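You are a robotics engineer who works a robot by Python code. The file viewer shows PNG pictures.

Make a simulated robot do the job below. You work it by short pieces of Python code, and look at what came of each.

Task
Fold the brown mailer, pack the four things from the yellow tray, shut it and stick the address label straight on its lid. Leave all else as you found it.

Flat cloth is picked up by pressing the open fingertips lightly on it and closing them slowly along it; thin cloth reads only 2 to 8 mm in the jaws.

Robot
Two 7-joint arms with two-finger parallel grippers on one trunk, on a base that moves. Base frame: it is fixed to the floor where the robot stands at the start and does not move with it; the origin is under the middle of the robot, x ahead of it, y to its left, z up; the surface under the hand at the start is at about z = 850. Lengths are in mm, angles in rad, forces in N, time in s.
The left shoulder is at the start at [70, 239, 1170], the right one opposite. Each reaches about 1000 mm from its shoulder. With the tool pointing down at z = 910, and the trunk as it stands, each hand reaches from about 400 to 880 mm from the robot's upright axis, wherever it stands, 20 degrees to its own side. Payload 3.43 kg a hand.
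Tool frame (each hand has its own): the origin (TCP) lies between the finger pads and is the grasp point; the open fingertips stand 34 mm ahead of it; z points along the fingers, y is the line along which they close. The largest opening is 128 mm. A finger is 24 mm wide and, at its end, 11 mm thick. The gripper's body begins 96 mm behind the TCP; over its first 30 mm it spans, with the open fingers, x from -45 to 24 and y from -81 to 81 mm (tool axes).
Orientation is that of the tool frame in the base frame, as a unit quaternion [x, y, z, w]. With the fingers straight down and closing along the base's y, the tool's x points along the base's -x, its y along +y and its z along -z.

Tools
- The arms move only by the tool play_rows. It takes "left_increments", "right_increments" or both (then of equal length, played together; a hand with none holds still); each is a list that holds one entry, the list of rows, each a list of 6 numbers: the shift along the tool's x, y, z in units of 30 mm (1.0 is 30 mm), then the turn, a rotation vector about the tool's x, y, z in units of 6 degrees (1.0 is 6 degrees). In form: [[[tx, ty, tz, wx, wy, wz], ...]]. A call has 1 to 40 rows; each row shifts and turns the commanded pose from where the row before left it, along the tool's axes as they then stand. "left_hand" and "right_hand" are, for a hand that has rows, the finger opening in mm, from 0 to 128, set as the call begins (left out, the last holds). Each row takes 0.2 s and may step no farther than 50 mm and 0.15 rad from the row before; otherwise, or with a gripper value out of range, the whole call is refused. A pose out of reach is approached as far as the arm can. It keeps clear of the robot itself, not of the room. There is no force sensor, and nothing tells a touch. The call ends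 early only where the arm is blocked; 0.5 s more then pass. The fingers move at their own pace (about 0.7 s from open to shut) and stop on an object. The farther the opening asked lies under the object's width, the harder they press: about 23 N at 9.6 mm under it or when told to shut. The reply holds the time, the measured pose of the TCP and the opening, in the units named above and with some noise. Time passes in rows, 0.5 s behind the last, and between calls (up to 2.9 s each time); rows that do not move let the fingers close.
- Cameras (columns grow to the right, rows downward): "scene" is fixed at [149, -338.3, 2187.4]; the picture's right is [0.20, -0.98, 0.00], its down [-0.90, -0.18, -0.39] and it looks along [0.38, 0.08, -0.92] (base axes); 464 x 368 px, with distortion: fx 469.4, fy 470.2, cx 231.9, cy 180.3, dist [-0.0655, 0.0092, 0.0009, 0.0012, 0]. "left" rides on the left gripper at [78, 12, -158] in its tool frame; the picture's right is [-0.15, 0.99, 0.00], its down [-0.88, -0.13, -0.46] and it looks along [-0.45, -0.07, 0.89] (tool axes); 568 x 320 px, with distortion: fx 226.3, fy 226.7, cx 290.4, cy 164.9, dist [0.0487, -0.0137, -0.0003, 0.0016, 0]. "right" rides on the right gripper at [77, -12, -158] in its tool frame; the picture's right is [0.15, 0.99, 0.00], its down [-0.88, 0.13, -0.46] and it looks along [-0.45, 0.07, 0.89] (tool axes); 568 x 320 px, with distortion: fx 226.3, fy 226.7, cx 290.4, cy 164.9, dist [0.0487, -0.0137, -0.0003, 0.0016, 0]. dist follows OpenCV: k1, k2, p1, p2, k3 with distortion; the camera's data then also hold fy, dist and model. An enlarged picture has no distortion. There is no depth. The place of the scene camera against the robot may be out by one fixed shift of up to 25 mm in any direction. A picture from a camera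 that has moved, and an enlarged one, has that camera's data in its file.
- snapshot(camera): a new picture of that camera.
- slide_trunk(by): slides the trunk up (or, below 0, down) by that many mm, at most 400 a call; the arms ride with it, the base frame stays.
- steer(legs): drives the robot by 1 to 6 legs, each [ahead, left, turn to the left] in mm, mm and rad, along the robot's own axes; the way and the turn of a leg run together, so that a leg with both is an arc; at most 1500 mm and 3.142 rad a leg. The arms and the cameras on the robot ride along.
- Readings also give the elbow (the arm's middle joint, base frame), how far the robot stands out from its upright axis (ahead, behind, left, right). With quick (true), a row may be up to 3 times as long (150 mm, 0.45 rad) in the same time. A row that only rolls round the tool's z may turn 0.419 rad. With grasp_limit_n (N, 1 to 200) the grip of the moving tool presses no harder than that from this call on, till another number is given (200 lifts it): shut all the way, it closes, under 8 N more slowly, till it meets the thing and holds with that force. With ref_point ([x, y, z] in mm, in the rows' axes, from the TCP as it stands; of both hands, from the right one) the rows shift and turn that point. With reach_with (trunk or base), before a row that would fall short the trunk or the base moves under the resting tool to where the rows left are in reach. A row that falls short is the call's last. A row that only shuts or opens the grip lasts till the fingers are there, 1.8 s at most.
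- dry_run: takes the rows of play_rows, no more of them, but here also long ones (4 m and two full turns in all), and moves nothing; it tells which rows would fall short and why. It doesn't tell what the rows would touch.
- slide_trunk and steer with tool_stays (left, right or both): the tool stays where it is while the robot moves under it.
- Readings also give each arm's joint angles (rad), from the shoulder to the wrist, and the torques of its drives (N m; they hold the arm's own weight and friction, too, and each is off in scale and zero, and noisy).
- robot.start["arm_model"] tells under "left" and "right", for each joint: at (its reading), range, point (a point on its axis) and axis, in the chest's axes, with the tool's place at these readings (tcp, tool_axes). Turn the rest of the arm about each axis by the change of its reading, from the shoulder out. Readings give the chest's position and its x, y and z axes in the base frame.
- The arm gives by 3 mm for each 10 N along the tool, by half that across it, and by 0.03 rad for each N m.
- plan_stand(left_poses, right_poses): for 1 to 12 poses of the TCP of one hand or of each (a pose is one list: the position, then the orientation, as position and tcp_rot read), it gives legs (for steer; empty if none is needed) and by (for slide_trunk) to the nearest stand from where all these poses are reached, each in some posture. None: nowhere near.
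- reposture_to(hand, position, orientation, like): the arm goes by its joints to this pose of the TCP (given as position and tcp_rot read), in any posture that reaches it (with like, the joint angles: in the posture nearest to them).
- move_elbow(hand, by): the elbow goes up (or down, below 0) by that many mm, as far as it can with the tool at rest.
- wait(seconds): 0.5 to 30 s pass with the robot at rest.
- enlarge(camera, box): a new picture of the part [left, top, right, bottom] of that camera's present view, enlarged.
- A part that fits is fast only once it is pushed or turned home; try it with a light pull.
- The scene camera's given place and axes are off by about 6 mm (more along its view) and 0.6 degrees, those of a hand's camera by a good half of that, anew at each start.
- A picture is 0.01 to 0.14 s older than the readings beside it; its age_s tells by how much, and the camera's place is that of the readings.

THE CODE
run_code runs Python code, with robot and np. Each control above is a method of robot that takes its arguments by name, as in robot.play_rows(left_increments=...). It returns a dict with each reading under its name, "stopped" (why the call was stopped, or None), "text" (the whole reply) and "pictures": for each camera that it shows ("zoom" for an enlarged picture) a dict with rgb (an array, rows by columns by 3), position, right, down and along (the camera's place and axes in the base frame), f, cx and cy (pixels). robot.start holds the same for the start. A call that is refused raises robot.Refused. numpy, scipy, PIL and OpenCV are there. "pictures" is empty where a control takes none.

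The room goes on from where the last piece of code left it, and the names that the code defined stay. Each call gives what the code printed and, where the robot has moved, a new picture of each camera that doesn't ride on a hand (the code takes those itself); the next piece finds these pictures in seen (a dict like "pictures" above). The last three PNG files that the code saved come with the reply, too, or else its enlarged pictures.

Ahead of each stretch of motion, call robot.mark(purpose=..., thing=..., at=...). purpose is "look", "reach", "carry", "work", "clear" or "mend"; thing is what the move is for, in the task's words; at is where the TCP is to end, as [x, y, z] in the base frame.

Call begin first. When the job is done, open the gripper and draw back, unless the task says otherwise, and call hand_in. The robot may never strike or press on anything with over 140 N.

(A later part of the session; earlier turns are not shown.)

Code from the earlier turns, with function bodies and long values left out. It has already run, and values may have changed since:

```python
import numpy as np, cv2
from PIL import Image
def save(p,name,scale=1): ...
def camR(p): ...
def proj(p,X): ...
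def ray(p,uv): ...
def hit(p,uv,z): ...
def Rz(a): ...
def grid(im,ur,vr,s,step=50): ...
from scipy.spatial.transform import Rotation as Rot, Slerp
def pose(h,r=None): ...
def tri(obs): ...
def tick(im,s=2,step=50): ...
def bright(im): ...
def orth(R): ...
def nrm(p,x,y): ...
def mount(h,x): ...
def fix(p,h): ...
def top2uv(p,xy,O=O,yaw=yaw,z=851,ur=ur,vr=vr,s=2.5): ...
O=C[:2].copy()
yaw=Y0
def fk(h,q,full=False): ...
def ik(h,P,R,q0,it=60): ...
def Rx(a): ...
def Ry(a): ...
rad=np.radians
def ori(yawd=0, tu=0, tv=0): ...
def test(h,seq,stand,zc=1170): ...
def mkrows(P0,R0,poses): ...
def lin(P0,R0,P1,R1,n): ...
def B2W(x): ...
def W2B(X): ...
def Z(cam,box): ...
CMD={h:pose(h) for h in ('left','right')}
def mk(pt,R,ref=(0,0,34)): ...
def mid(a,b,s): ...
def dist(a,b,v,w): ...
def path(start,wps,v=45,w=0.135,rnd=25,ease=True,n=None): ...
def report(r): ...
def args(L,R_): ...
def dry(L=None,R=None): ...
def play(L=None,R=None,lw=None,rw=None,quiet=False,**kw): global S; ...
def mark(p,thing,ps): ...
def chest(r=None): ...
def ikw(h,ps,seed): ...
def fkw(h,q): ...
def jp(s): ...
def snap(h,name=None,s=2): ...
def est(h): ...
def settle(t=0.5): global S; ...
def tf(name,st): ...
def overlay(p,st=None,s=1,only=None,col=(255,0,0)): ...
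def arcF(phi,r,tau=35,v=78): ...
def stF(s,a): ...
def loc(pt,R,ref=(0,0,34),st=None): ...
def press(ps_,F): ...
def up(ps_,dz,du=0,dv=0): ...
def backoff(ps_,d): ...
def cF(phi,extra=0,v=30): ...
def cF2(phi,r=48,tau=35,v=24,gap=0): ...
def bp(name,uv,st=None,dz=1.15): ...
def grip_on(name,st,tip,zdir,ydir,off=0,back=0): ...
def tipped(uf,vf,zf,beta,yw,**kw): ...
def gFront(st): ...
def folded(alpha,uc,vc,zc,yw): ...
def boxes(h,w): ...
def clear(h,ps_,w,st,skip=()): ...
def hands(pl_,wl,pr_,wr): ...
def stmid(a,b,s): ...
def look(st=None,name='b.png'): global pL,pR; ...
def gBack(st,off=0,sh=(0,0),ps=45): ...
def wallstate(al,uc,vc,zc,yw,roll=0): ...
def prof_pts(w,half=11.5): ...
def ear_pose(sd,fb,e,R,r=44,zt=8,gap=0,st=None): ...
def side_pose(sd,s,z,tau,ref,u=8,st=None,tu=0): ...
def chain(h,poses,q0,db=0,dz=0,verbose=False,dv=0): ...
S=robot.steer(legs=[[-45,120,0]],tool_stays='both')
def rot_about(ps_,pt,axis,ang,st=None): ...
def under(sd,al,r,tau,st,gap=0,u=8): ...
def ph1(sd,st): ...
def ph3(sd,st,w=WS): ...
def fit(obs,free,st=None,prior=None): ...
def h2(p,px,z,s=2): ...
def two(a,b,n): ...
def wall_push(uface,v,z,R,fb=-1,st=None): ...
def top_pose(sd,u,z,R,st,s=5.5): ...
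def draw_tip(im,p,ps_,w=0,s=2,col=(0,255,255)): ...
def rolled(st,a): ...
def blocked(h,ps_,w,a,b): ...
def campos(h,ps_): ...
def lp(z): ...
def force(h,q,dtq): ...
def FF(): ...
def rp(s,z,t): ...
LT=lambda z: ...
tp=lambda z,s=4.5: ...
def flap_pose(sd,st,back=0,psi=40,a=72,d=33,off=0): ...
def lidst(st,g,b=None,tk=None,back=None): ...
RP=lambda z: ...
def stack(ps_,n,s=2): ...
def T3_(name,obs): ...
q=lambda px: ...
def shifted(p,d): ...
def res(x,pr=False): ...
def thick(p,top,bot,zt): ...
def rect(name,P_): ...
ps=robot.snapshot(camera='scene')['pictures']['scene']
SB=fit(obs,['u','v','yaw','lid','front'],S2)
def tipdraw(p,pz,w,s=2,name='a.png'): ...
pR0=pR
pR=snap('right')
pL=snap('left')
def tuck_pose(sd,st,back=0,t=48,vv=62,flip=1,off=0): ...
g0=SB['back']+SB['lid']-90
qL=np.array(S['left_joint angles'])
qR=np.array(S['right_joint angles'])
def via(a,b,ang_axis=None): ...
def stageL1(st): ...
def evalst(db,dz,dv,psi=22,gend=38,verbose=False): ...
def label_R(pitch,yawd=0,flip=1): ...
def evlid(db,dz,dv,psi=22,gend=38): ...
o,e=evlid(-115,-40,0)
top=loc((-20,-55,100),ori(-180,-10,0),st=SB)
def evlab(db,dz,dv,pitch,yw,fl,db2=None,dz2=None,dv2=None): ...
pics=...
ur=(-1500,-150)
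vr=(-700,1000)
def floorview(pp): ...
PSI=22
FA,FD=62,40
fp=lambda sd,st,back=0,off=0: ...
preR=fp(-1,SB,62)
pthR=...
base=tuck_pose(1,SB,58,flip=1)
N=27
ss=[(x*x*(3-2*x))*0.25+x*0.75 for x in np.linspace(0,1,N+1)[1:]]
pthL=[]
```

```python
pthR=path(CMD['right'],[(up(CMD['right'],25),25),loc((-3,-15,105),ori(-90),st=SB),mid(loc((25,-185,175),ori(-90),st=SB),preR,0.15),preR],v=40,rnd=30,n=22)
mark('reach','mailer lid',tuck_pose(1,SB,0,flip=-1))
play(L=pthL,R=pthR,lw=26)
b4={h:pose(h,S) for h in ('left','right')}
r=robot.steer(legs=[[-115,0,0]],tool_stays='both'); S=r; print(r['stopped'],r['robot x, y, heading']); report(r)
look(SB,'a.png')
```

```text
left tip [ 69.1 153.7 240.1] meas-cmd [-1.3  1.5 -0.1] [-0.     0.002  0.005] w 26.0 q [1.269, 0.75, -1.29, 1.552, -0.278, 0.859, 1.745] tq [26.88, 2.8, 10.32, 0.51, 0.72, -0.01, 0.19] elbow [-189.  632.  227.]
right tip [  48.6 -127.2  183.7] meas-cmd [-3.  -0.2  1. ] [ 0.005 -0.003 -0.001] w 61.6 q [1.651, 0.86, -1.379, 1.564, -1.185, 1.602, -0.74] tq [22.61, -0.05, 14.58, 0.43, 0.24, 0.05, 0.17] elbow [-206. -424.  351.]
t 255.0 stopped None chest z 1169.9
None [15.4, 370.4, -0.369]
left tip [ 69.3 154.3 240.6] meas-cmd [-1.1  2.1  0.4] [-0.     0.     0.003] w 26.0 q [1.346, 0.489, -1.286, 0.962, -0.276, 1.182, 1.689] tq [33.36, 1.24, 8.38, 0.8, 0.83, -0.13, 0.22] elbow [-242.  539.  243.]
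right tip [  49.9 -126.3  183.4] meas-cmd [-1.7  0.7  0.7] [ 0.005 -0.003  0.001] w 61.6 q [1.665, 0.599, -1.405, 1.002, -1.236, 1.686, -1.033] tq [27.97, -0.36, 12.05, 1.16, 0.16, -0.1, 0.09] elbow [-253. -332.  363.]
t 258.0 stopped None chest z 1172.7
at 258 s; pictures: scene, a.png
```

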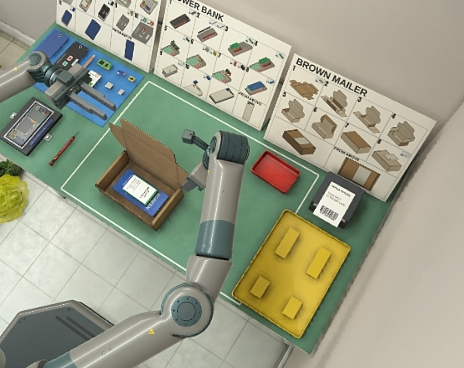

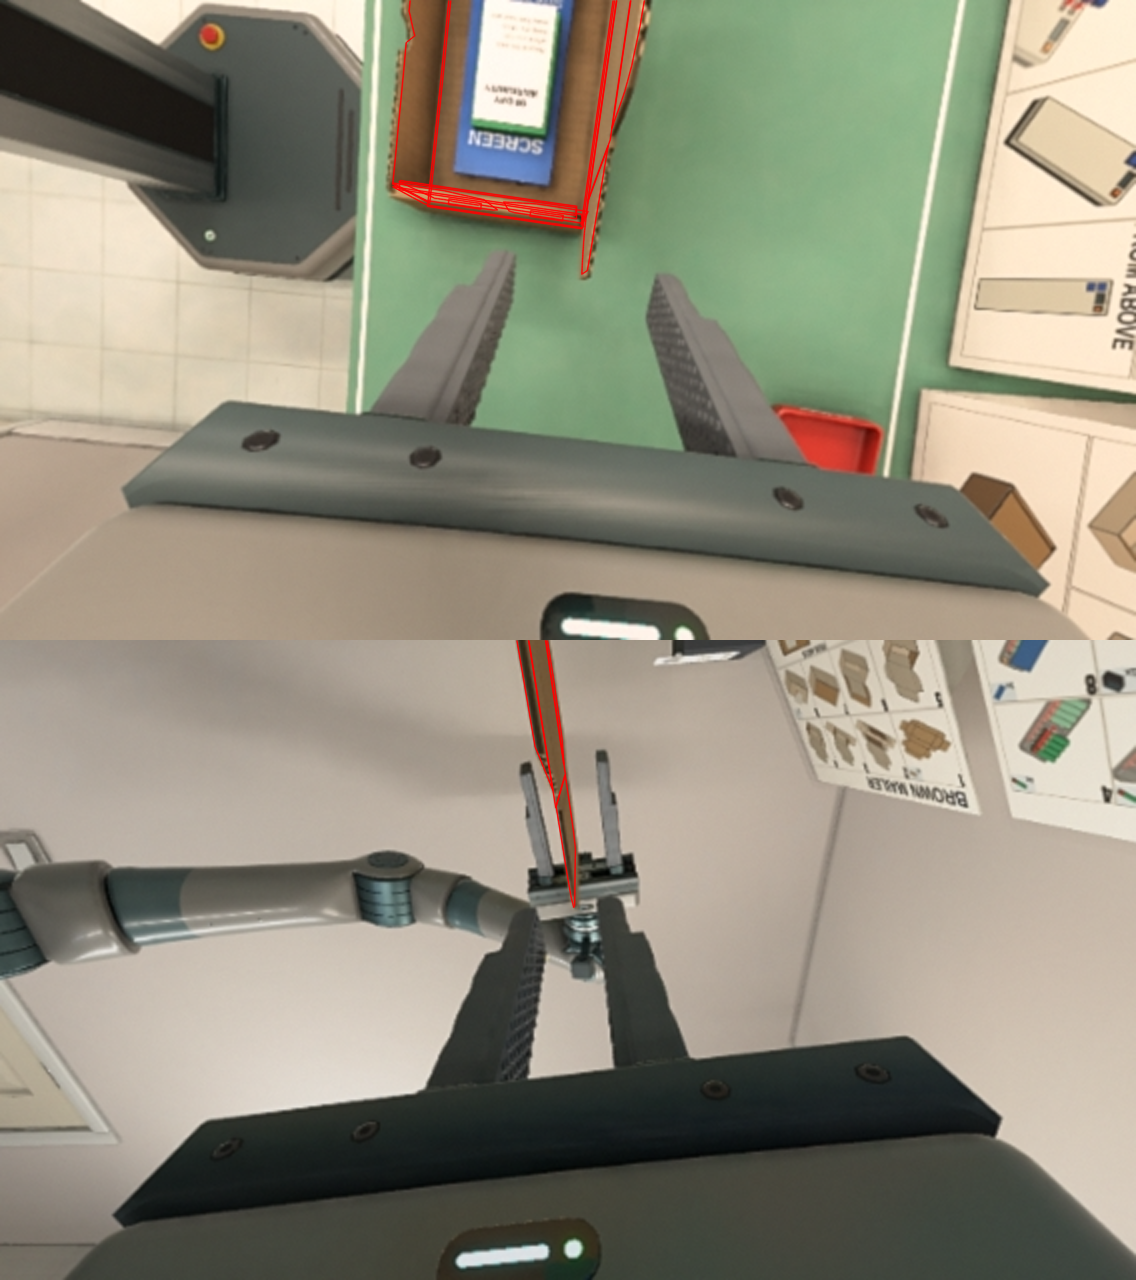

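```python
zl=Z('left',[200,0,360,170]); zr=Z('right',[170,0,370,160])
Image.fromarray(np.vstack([np.hstack([bright(zl['rgb']),overlay(dict(zl,rgb=bright(zl['rgb'])),SB,1)]),np.hstack([zr['rgb'],overlay(zr,SB,1)])])).resize((1704,957),Image.LANCZOS).save('a.png')
qL=np.array(S['left_joint angles']); qR=np.array(S['right_joint angles'])
seq=path(CMD['left'],[tuck_pose(1,SB,flip=-1)],v=25)+[tuck_pose(1,dict(SB,tuck=t),flip=-1) for t in np.arange(7.5,151,7.5)]
print(chain('left',seq,qL)); dry(L=seq)
seqR=[fp(-1,SB)]+[fp(-1,lidst(SB,g0,b,75)) for b in range(8,97,8)]+[fp(-1,lidst(SB,g,96,75)) for g in np.linspace(0,38,7)]
print(chain('right',seqR,qR)); dry(R=seqR)
```

```text
(0.0, 0.74, 121, 482, array([ 1.00527637,  0.33410941, -0.77670484,  1.04855873, -0.82119878,
        1.20059992, -0.78027725]))
dry: every row is in reach
(0.0, 0.05, 223, -381, array([ 1.58922371,  0.67262926, -1.91899863,  2.27784045, -2.80853994,
        1.57280874,  1.95221147]))
dry: every row is in reach
at 258 s; pictures: scene, a.png
```

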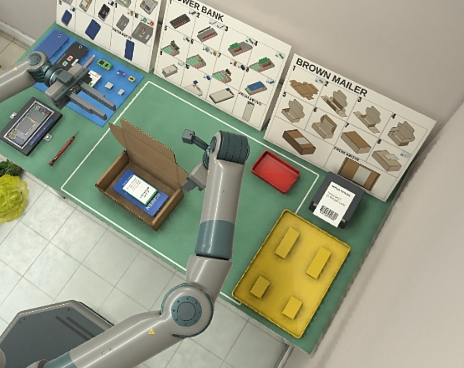

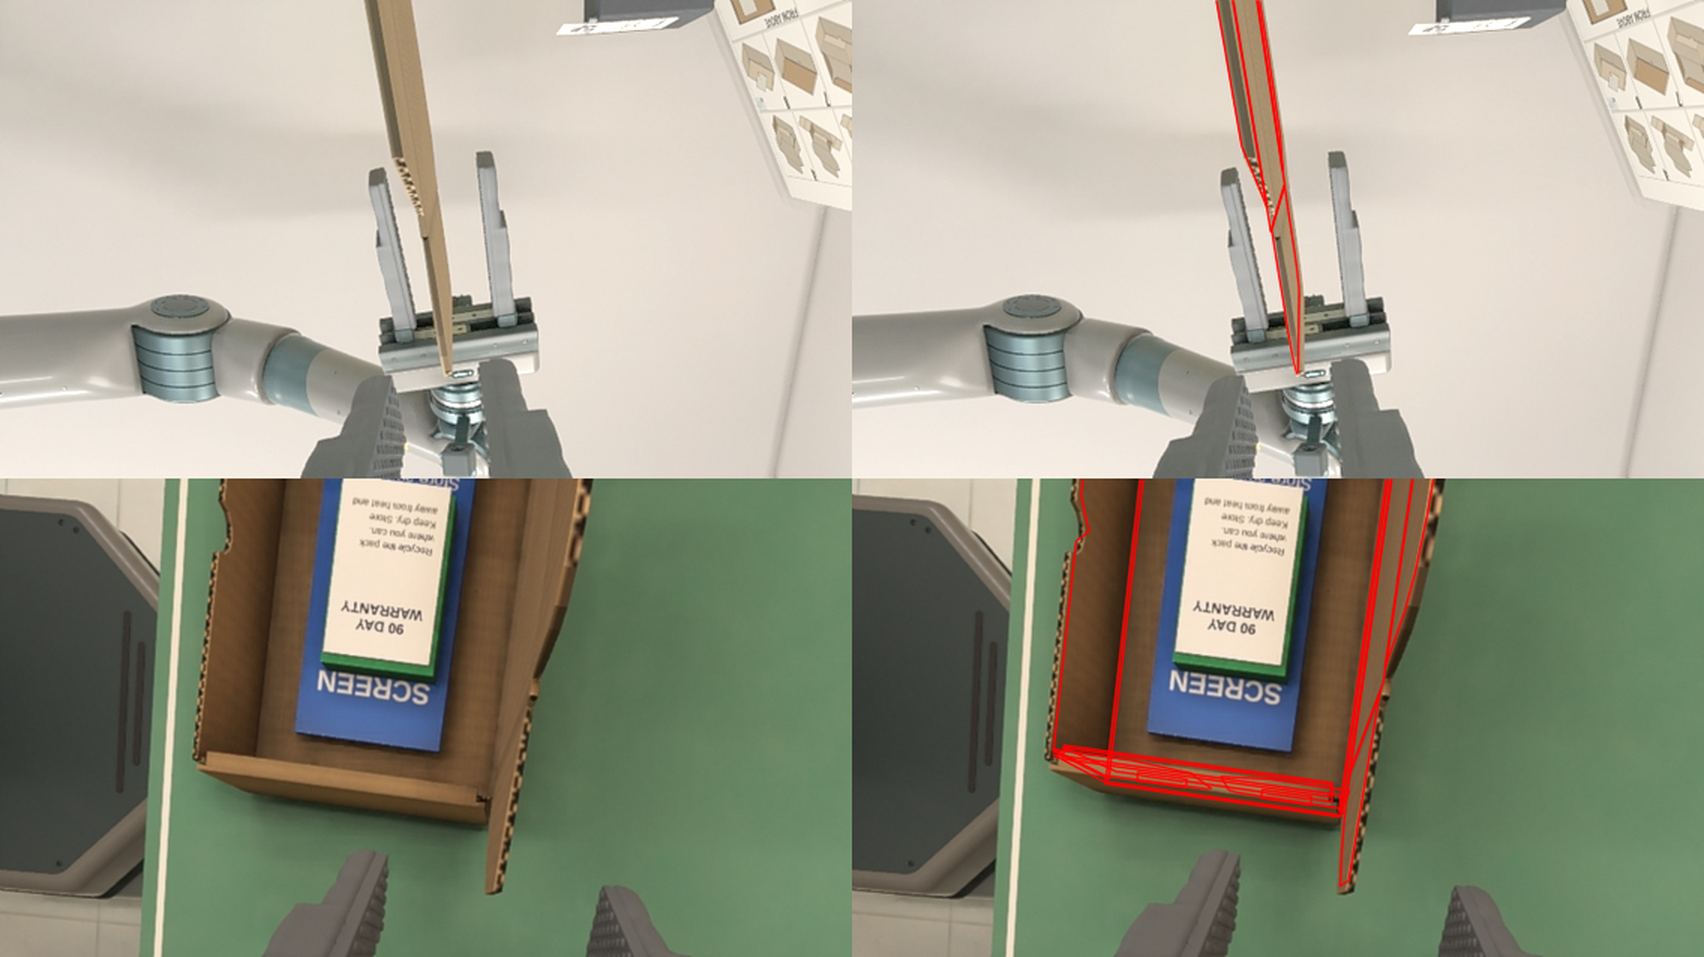

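```python
z1=Z('left',[245,40,325,145]); im=cv2.resize(bright(z1['rgb']),None,fx=2,fy=2,interpolation=cv2.INTER_CUBIC)
Image.fromarray(np.vstack([im,overlay(dict(z1,rgb=bright(z1['rgb'])),SB,2)])).save('a.png')
obsR=[(zr,1.5,'outR',(-67.4,-170.7),(199,770-478.5),-1.2),(zr,1.5,'outR',(67.4,-170.7),(491,809-478.5),-1.2),(zr,1.5,'front',(-118,0),(229,527-478.5),0),
(zr,1.5,'flapR',(232,-150.3),(495,892-478.5),0),(zr,1.5,'flapR',(250.5,-96.7),(533,683-478.5),0),(zr,1.5,'front',(-128.5,-104.7),(196,762-478.5),0),(zr,1.5,'outR',(66,-107.7),(487,826-478.5),-1.2)]
SBR=fit(obsR,['u','v','z','yaw','lid'],SB,prior={'z':0.5,'yaw':0.5})
```

```text
{'u': -22.7, 'v': 32.5, 'z': 8.4, 'yaw': -2.1, 'lid': 1.3} res mm [-0.8 -1.5 -0.6 -1.9  0.1  3.4  1.2 -0.7 -1.4  3.4 -0.3 -2.2  2.1 -1.2]
at 258 s; pictures: a.png
```

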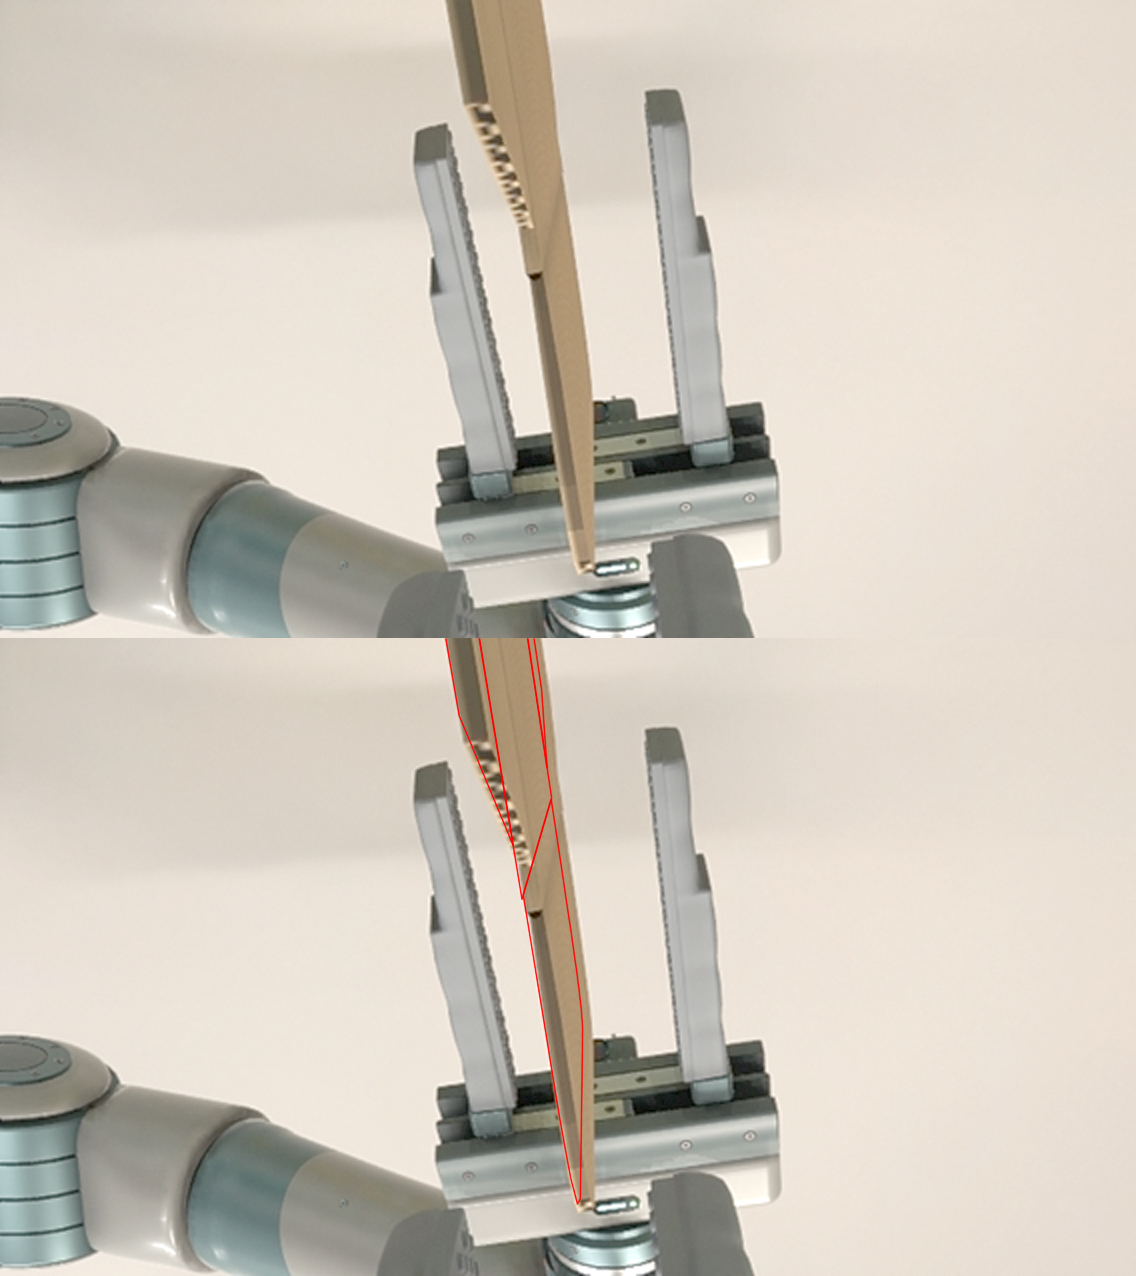

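```python
SBL=dict(SB,z=3.0)
T0=tuck_pose(1,SBL,flip=-1)
mark('reach','mailer tuck flap',T0)
play(L=path(CMD['left'],[T0],v=22),quiet=True)
r=play(L=[T0],lw=0,grasp_limit_n=16); print(r['left_width'])
if r['left_width']<5:
    mark('work','mailer tuck flap',tuck_pose(1,dict(SBL,tuck=150),flip=-1))
    play(L=[tuck_pose(1,dict(SBL,tuck=t),flip=-1) for t in [3,9,16.5,24,31.5,39,46.5,54,61.5,68,73,75]])
look(dict(SBL,tuck=75),'a.png')
```

```text
left tip [ 64.8  94.6 241.6] meas-cmd [-2.8  0.3 -0.4] [0.001 0.002 0.002] w 2.4 q [1.346, 0.426, -1.295, 1.005, -0.291, 1.077, 1.707] tq [33.1, 0.64, 9.14, 0.06, 0.77, 0.14, 0.25] elbow [-234.  513.  238.]
right tip [  48.7 -127.3  182.7] meas-cmd [-2.9 -0.3  0. ] [ 0.005 -0.003  0.001] w 61.6 q [1.665, 0.6, -1.405, 1.005, -1.236, 1.684, -1.031] tq [28.39, -0.46, 12.54, 1.17, 0.16, 0.15, 0.05] elbow [-253. -332.  363.]
t 260.0 stopped None chest z 1172.7
2.4
left tip [ 15.2  97.5 211. ] meas-cmd [-2.9  0.9  0.2] [-0.001  0.     0.003] w 2.5 q [1.127, 0.482, -1.012, 1.257, -0.593, 1.012, 0.56] tq [29.13, 3.04, 8.53, 0.73, 0.08, -0.27, 0.09] elbow [-266.  537.  172.]
right tip [  48.3 -127.4  183. ] meas-cmd [-3.2 -0.4  0.3] [ 0.005 -0.003  0.001] w 61.6 q [1.665, 0.599, -1.405, 1.002, -1.236, 1.684, -1.031] tq [28.04, -1.18, 11.41, 0.25, 0.37, 0.07, 0.02] elbow [-253. -332.  363.]
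t 262.8 stopped None chest z 1172.6
at 263 s; pictures: scene, a.png
```

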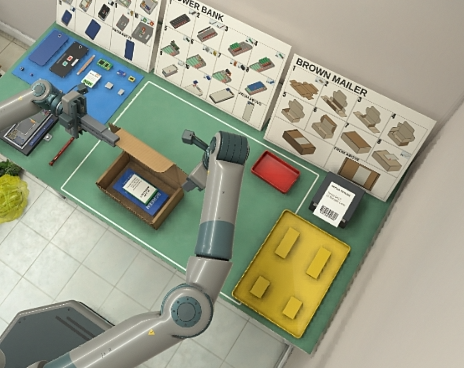

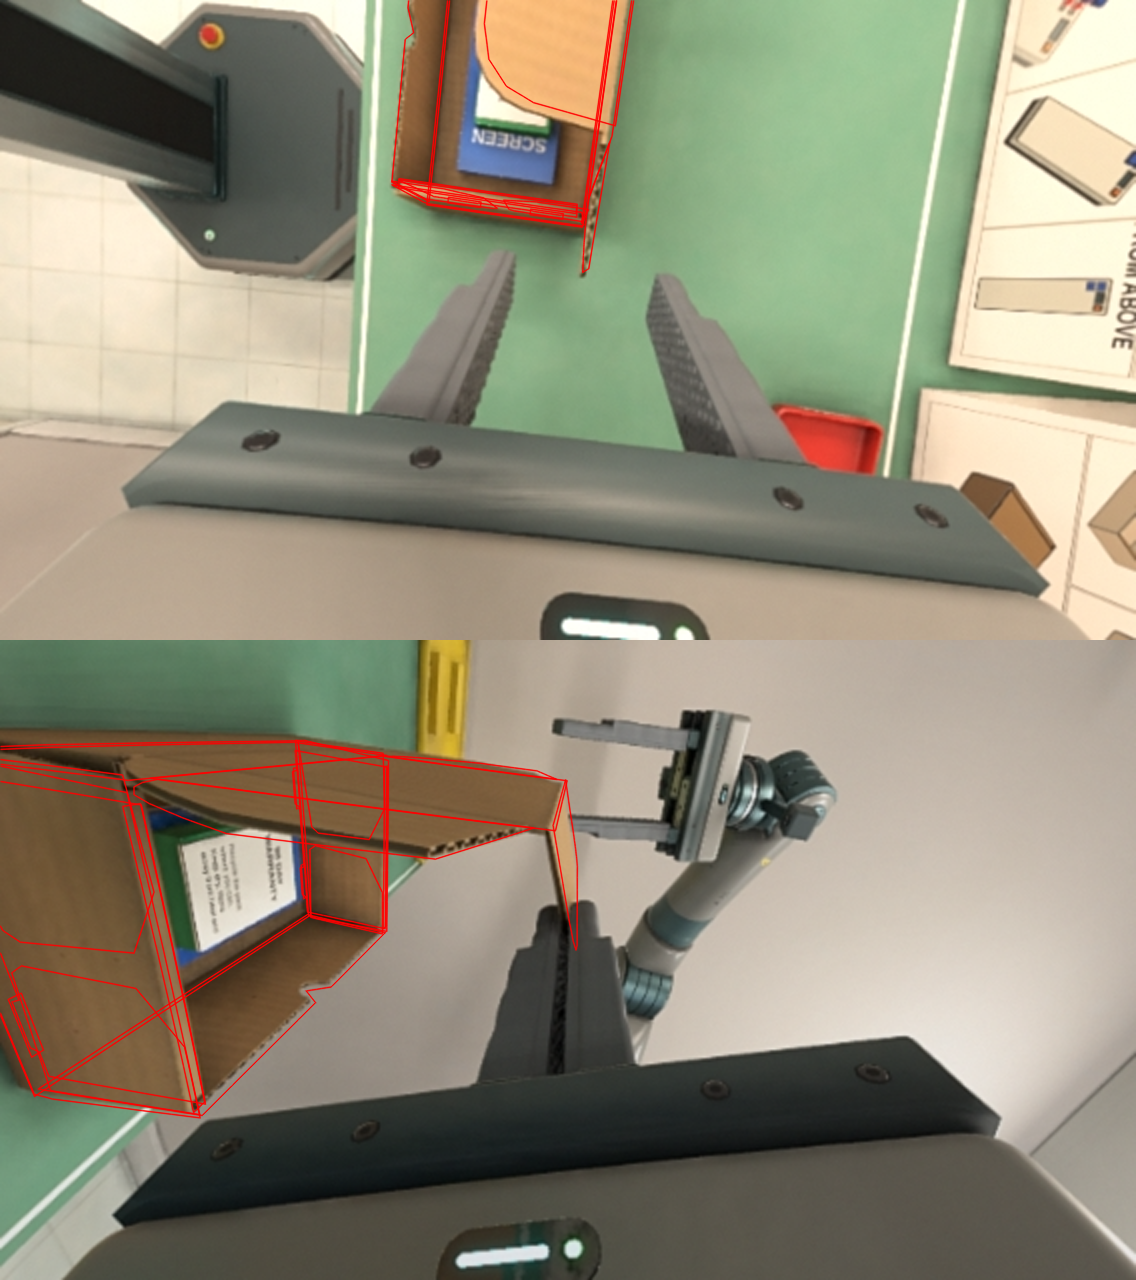

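```python
z1=Z('left',[200,50,330,150]); save(dict(z1,rgb=bright(z1['rgb'])),'a.png',2)
def toolhit(p,px,axis,val,s=2):
    P,Rt=p['tool']; o=Rt.T@(np.array(p['position'])-P); d=Rt.T@ray(p,[(np.array(px)+.5)/s-.5])[0]
    return o+d*(val-o[axis])/d[axis]
print(toolhit(pL,(548,828-640),2,-0.7).round(1),toolhit(pL,(563,783-640),2,193).round(1))
```

```text
[50.3  0.7 -0.7] [ 47.5  -0.5 193. ]
at 263 s; pictures: a.png
```

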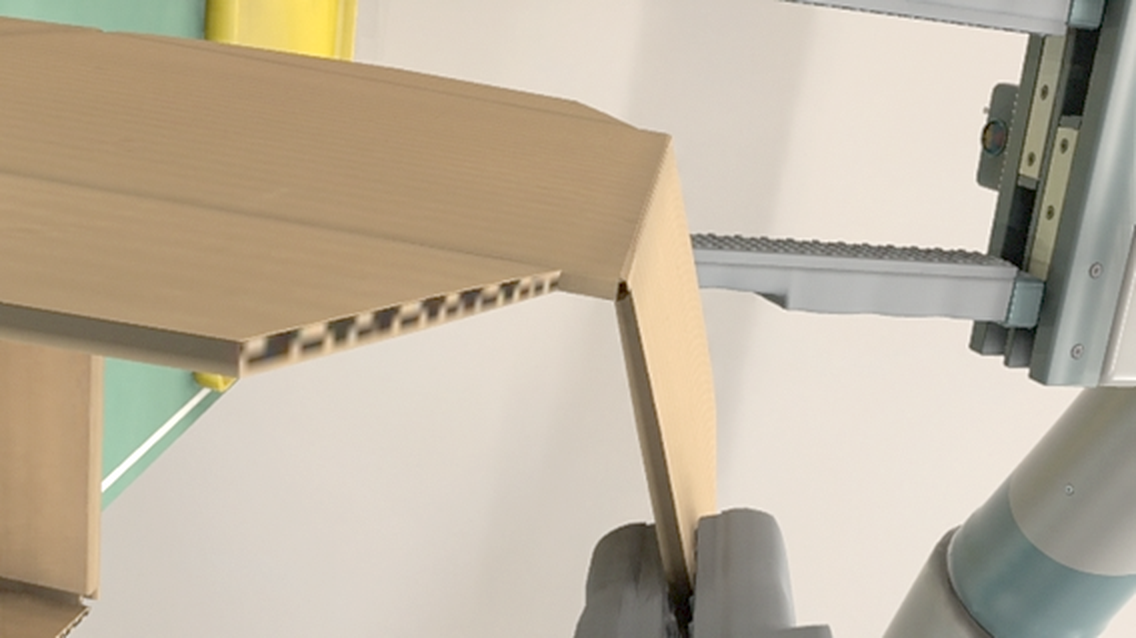

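```python
def about_tool(ps_,pt,ax,ang):
    c=ps_[0]+ps_[1]@np.array(pt,float); Q=Rot.from_rotvec(ps_[1]@np.array(ax,float)*rad(ang)).as_matrix(); return c+Q@(ps_[0]-c),Q@ps_[1]
A=CMD['left']; sg=np.sign(Rot.from_matrix(A[1].T@tuck_pose(1,dict(SBL,tuck=85),flip=-1)[1]).as_rotvec()[2]); print(sg)
seq=[about_tool(A,(49.5,0.3,0),(0,0,sg),t) for t in [3,9,16.5,24,31.5,39,46.5,54,61,67,72,75]]
print(W2B(seq[-1][0]).round(1),W2B(tuck_pose(1,dict(SBL,tuck=150),flip=-1)[0]).round(1))
play(L=seq); TK150=CMD['left']
look(dict(SB,tuck=150),'a.png'); z1=Z('left',[200,50,340,170]); save(dict(z1,rgb=bright(z1['rgb'])),'b.png',2)
```

```text
1.0
[ 37.9 129.7 153.4] [ 37.  129.8 155. ]
left tip [ 33.8  97.7 154. ] meas-cmd [-2.5  1.9  0.5] [-0.003  0.01   0.   ] w 2.5 q [0.99, 0.344, -0.756, 1.093, -0.84, 1.192, -0.747] tq [31.62, 0.96, 6.72, 3.88, 0.7, -0.54, 0.04] elbow [-272.  486.  116.]
right tip [  48.7 -127.1  182.8] meas-cmd [-2.9 -0.1  0.1] [ 0.005 -0.003  0.001] w 61.6 q [1.665, 0.599, -1.405, 1.004, -1.236, 1.684, -1.031] tq [28.64, -0.67, 11.53, 1.12, 0.26, 0.05, 0.12] elbow [-253. -332.  363.]
t 265.5 stopped None chest z 1173.1
at 266 s; pictures: scene, a.png, b.png
```

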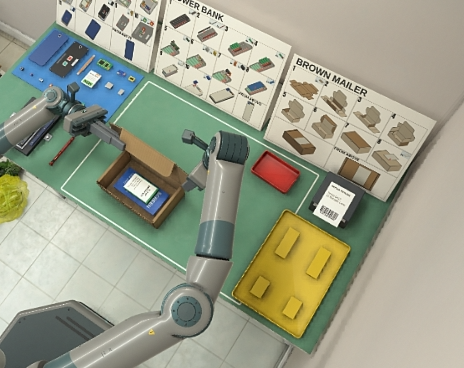

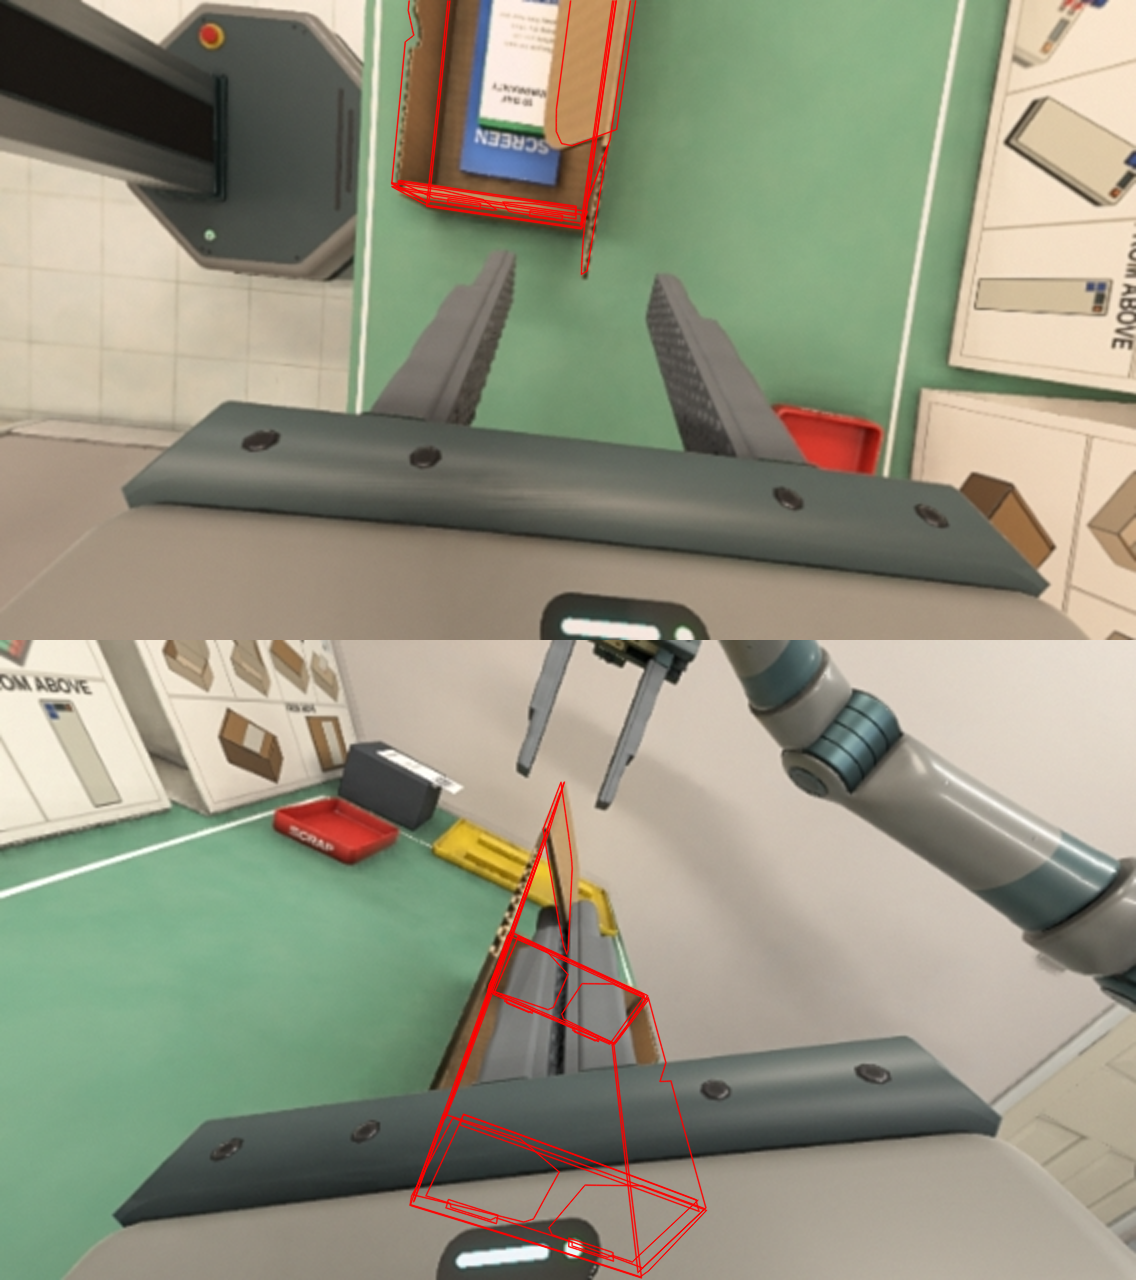

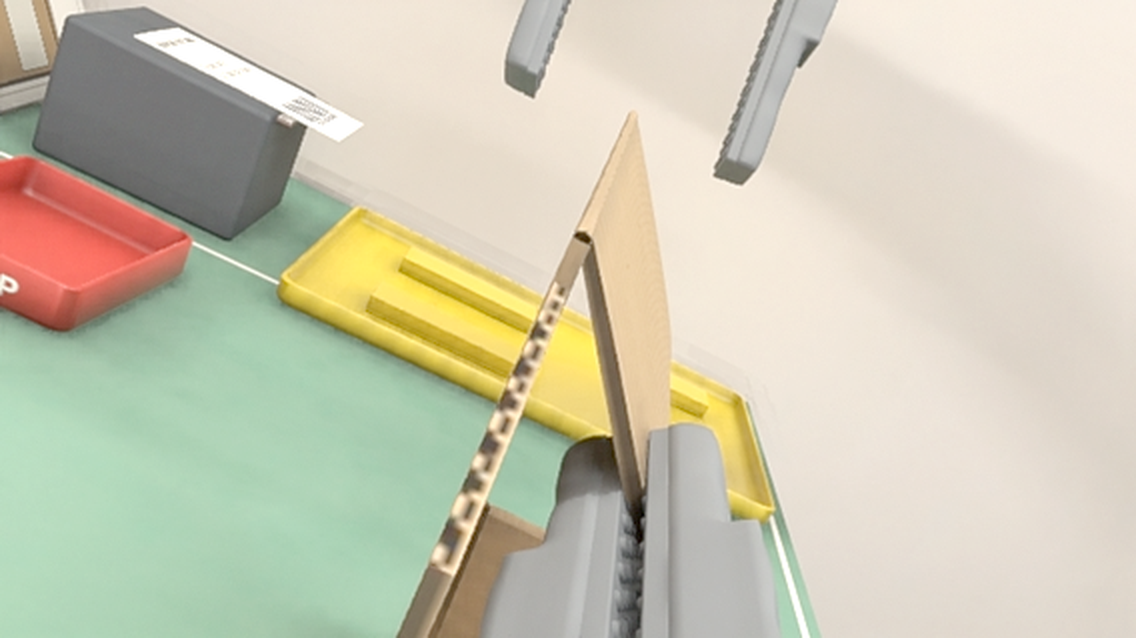

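```python
A=TK150
seq=[about_tool(A,(49.5,0.3,0),(0,0,sg),-t) for t in [4,11.5,19,26.5,34,40,43]]
B=seq[-1]
SBn=dict(SB,u=SB['u']+4,tuck=80)
print(clear('left',B,38,dict(SB,tuck=107),skip=('tuck',))[:3])
preL=fp(1,SBn,64)
o1=(B[0]-45*B[1][:,2],B[1]); o2=mid((B[0]-112*B[1][:,2]+np.array([0,0,8]),B[1]),preL,0.22); o2=up(o2,0,0,12)
pthL=path(B,[(o1,25),o2,up(mid(o2,preL,0.6),10,0,14),preL],v=35,rnd=25)
print(len(pthL),[clear('left',p_,38,SBn,skip=('floor',))[0] for p_ in pthL])
print(chain('left',seq+pthL,S['left_joint angles'])); dry(L=seq+pthL)
```

```text
[(21.5, 'shank-', 'flapL'), (21.8, 'shank-', 'lid'), (24.5, 'tip-', 'flapL')]
16 [(-4.9, 'tip+', 'tuck'), (4.8, 'tip+', 'tuck'), (24.3, 'shank-', 'flapL'), (22.1, 'tip-', 'flapL'), (25.7, 'tip-', 'flapL'), (28.6, 'tip-', 'flapL'), (29.8, 'tip-', 'flapL'), (29.6, 'tip-', 'flapL'), (29.5, 'tip-', 'flapL'), (29.8, 'tip-', 'flapL'), (30.0, 'tip-', 'flapL'), (29.2, 'tip-', 'flapL'), (27.2, 'tip-', 'flapL'), (25.6, 'tip-', 'flapL'), (26.0, 'tip-', 'flapL'), (26.9, 'tip+', 'flapL')]
(0.0, 0.22, 120, 426, array([ 1.67152205,  0.22075268, -1.40964925,  0.73495847, -1.25651203,
        1.6613543 , -1.03568172]))
dry: every row is in reach
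at 266 s; pictures: scene
```

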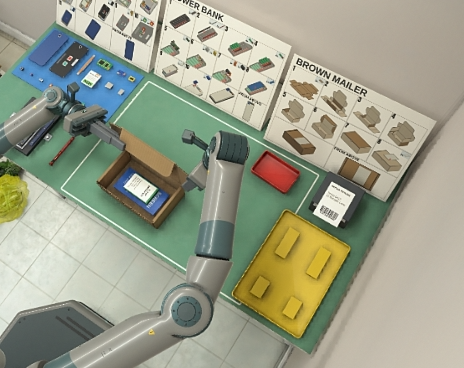

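```python
mark('clear','mailer tuck flap',B)
play(L=seq,quiet=True)
mark('reach','mailer lid flaps',fp(1,SBn))
play(L=[B]+pthL,lw=44)
look(SBn,'a.png')
```

```text
left tip [ 69.1 194.5 184.4] meas-cmd [-2.   1.3 -0. ] [ 0.003 -0.002  0.002] w 43.8 q [1.623, 0.243, -1.257, 0.81, -1.386, 1.712, -0.979] tq [35.06, 0.03, 7.14, 0.13, 0.3, -0.17, 0.27] elbow [-206.  434.  354.]
right tip [  48.7 -127.4  182.7] meas-cmd [-2.8 -0.4  0. ] [ 0.005 -0.003  0.001] w 61.6 q [1.665, 0.6, -1.405, 1.005, -1.236, 1.684, -1.031] tq [28.4, -0.84, 11.02, 0.63, 0.31, -0.02, -0.01] elbow [-253. -332.  363.]
t 271.7 stopped None chest z 1173.1
at 272 s; pictures: scene, a.png
```

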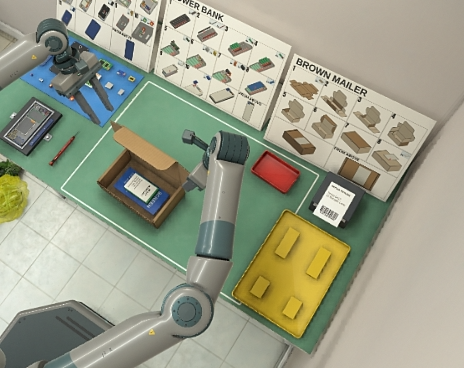

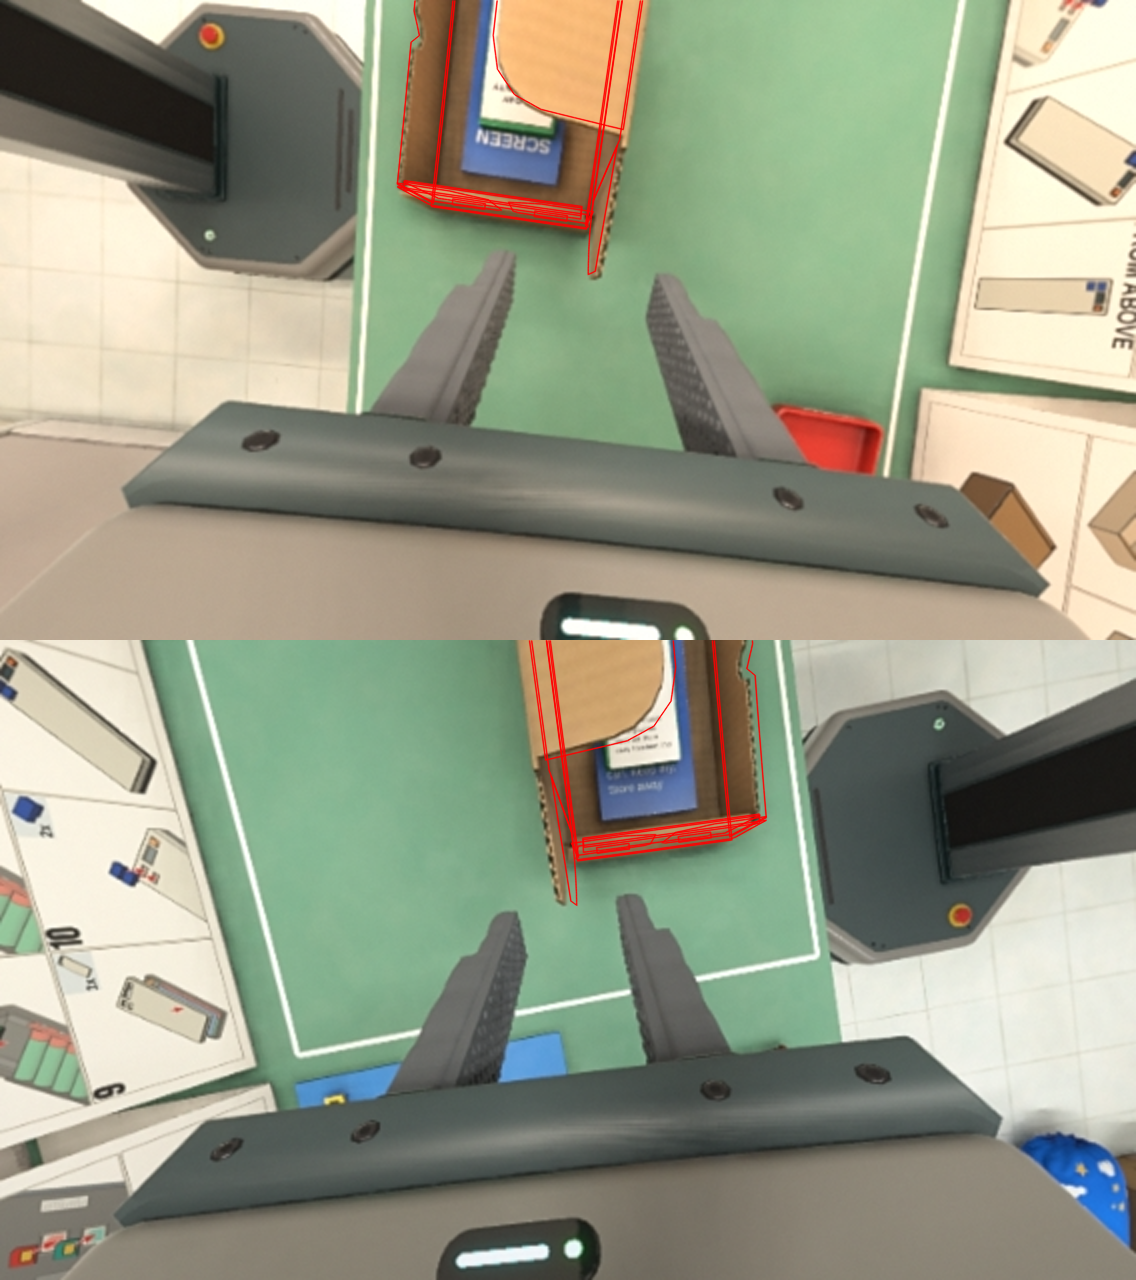

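```python
zr=Z('right',[170,0,370,150]); zl=Z('left',[230,0,410,145])
Image.fromarray(np.vstack([cv2.resize(bright(x['rgb']),None,fx=2,fy=2,interpolation=cv2.INTER_CUBIC) for x in (zr,zl)])).save('a.png')
zs=Z('scene',[80,105,210,235]); save(zs,'b.png',2)
```

```text
at 272 s; pictures: a.png, b.png
```

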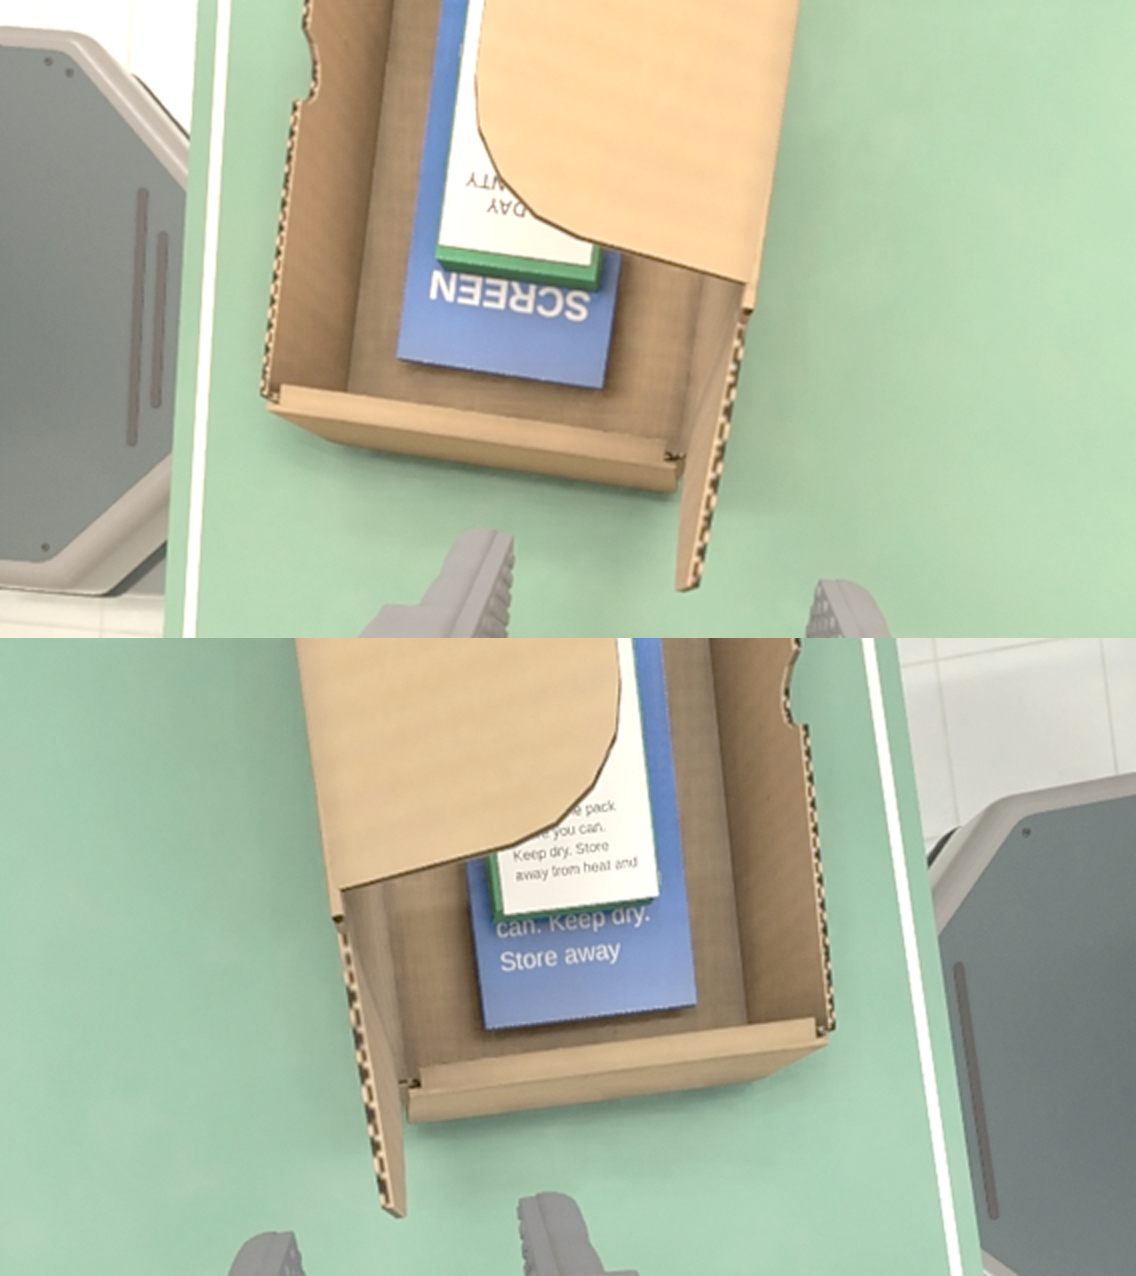

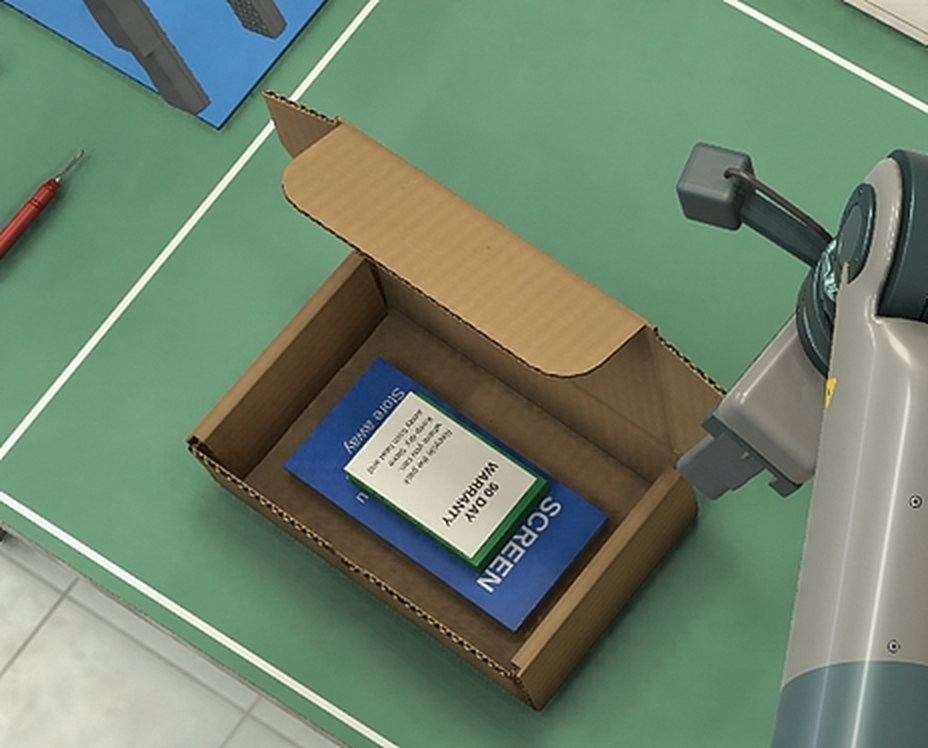

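```python
def mkobs(p,sd,P_):
    o='outL' if sd>0 else 'outR'; f='flapL' if sd>0 else 'flapR'
    nm=[(o,(-67.4,sd*170.7),-1.2),(o,(67.4,sd*170.7),-1.2),(o,(66,sd*107.7),-1.2),(o,(-66,sd*107.7),-1.2),('front',(-128.5,sd*104.7),0),('lid',(258,sd*96.7),0),(f,(232,sd*150.3),0),
        ('tuck',(293,sd*92),0),('tuck',(304,sd*89),0),('tuck',(311.5,sd*81.5),0),('tuck',(314.5,sd*70),0),('front',(-118,0),0)]
    return [(p,2,n,uv,px,dz) for (n,uv,dz),px in zip(nm,P_)]
oR=mkobs(zr,-1,[(268,408),(675,464),(676,492),(328,445),(266,396),(749,310),(693,587),(582,238),(535,217),(498,176),(480,128),(315,68)])
oL=mkobs(zl,1,[(829,402),(409,453),(412,486),(757,441),(830,390),(337,279),(388,573),(513,206),(557,185),(593,147),(615,101),(787,53)])
pr_={'z':0.4,'back':0.4,'front':0.3,'yaw':0.1}
SR=fit(oR,['u','v','z','yaw','lid','tuck','flapR','back','front'],dict(SBn,v=32),prior=pr_)
SLf=fit(oL,['u','v','z','yaw','lid','tuck','flapL','back','front'],SBn,prior=pr_)
Image.fromarray(np.vstack([overlay(zr,SR,2),overlay(zl,SLf,2)])).save('a.png')
for h in ('left','right'):
    P,R=pose(h,S); print(h,(Rz(-yaw)@(P-CMD[h][0])).round(1))
```

```text
{'u': -15.7, 'v': 34.0, 'z': 5.9, 'yaw': -2.9, 'lid': 0.2, 'tuck': 96.2, 'flapR': 2.4, 'back': 84.7, 'front': 88.9} res mm [-2.2 -0.9  0.2  0.3 -0.8 -0.2  3.1 -1.  -0.5 -1.2  2.3 -2.1  0.1 -0.5
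 -0.2  2.5 -1.9  2.  -1.2  1.   1.1 -2.7  0.3  2.6]
{'u': -12.8, 'v': 35.7, 'z': 4.3, 'yaw': -3.0, 'lid': 0.5, 'tuck': 93.3, 'flapL': 1.9, 'back': 84.7, 'front': 87.9} res mm [ 0.7 -0.7 -0.3  0.  -0.7 -1.3 -0.  -0.8  0.6 -1.2 -2.2 -1.2 -0.2 -1.
 -0.7  3.5  2.   2.9  1.9  1.  -0.8 -3.7 -0.5  2.2]
left [-2.   1.3 -0. ]
right [-2.8 -0.4  0. ]
at 272 s; pictures: a.png
```

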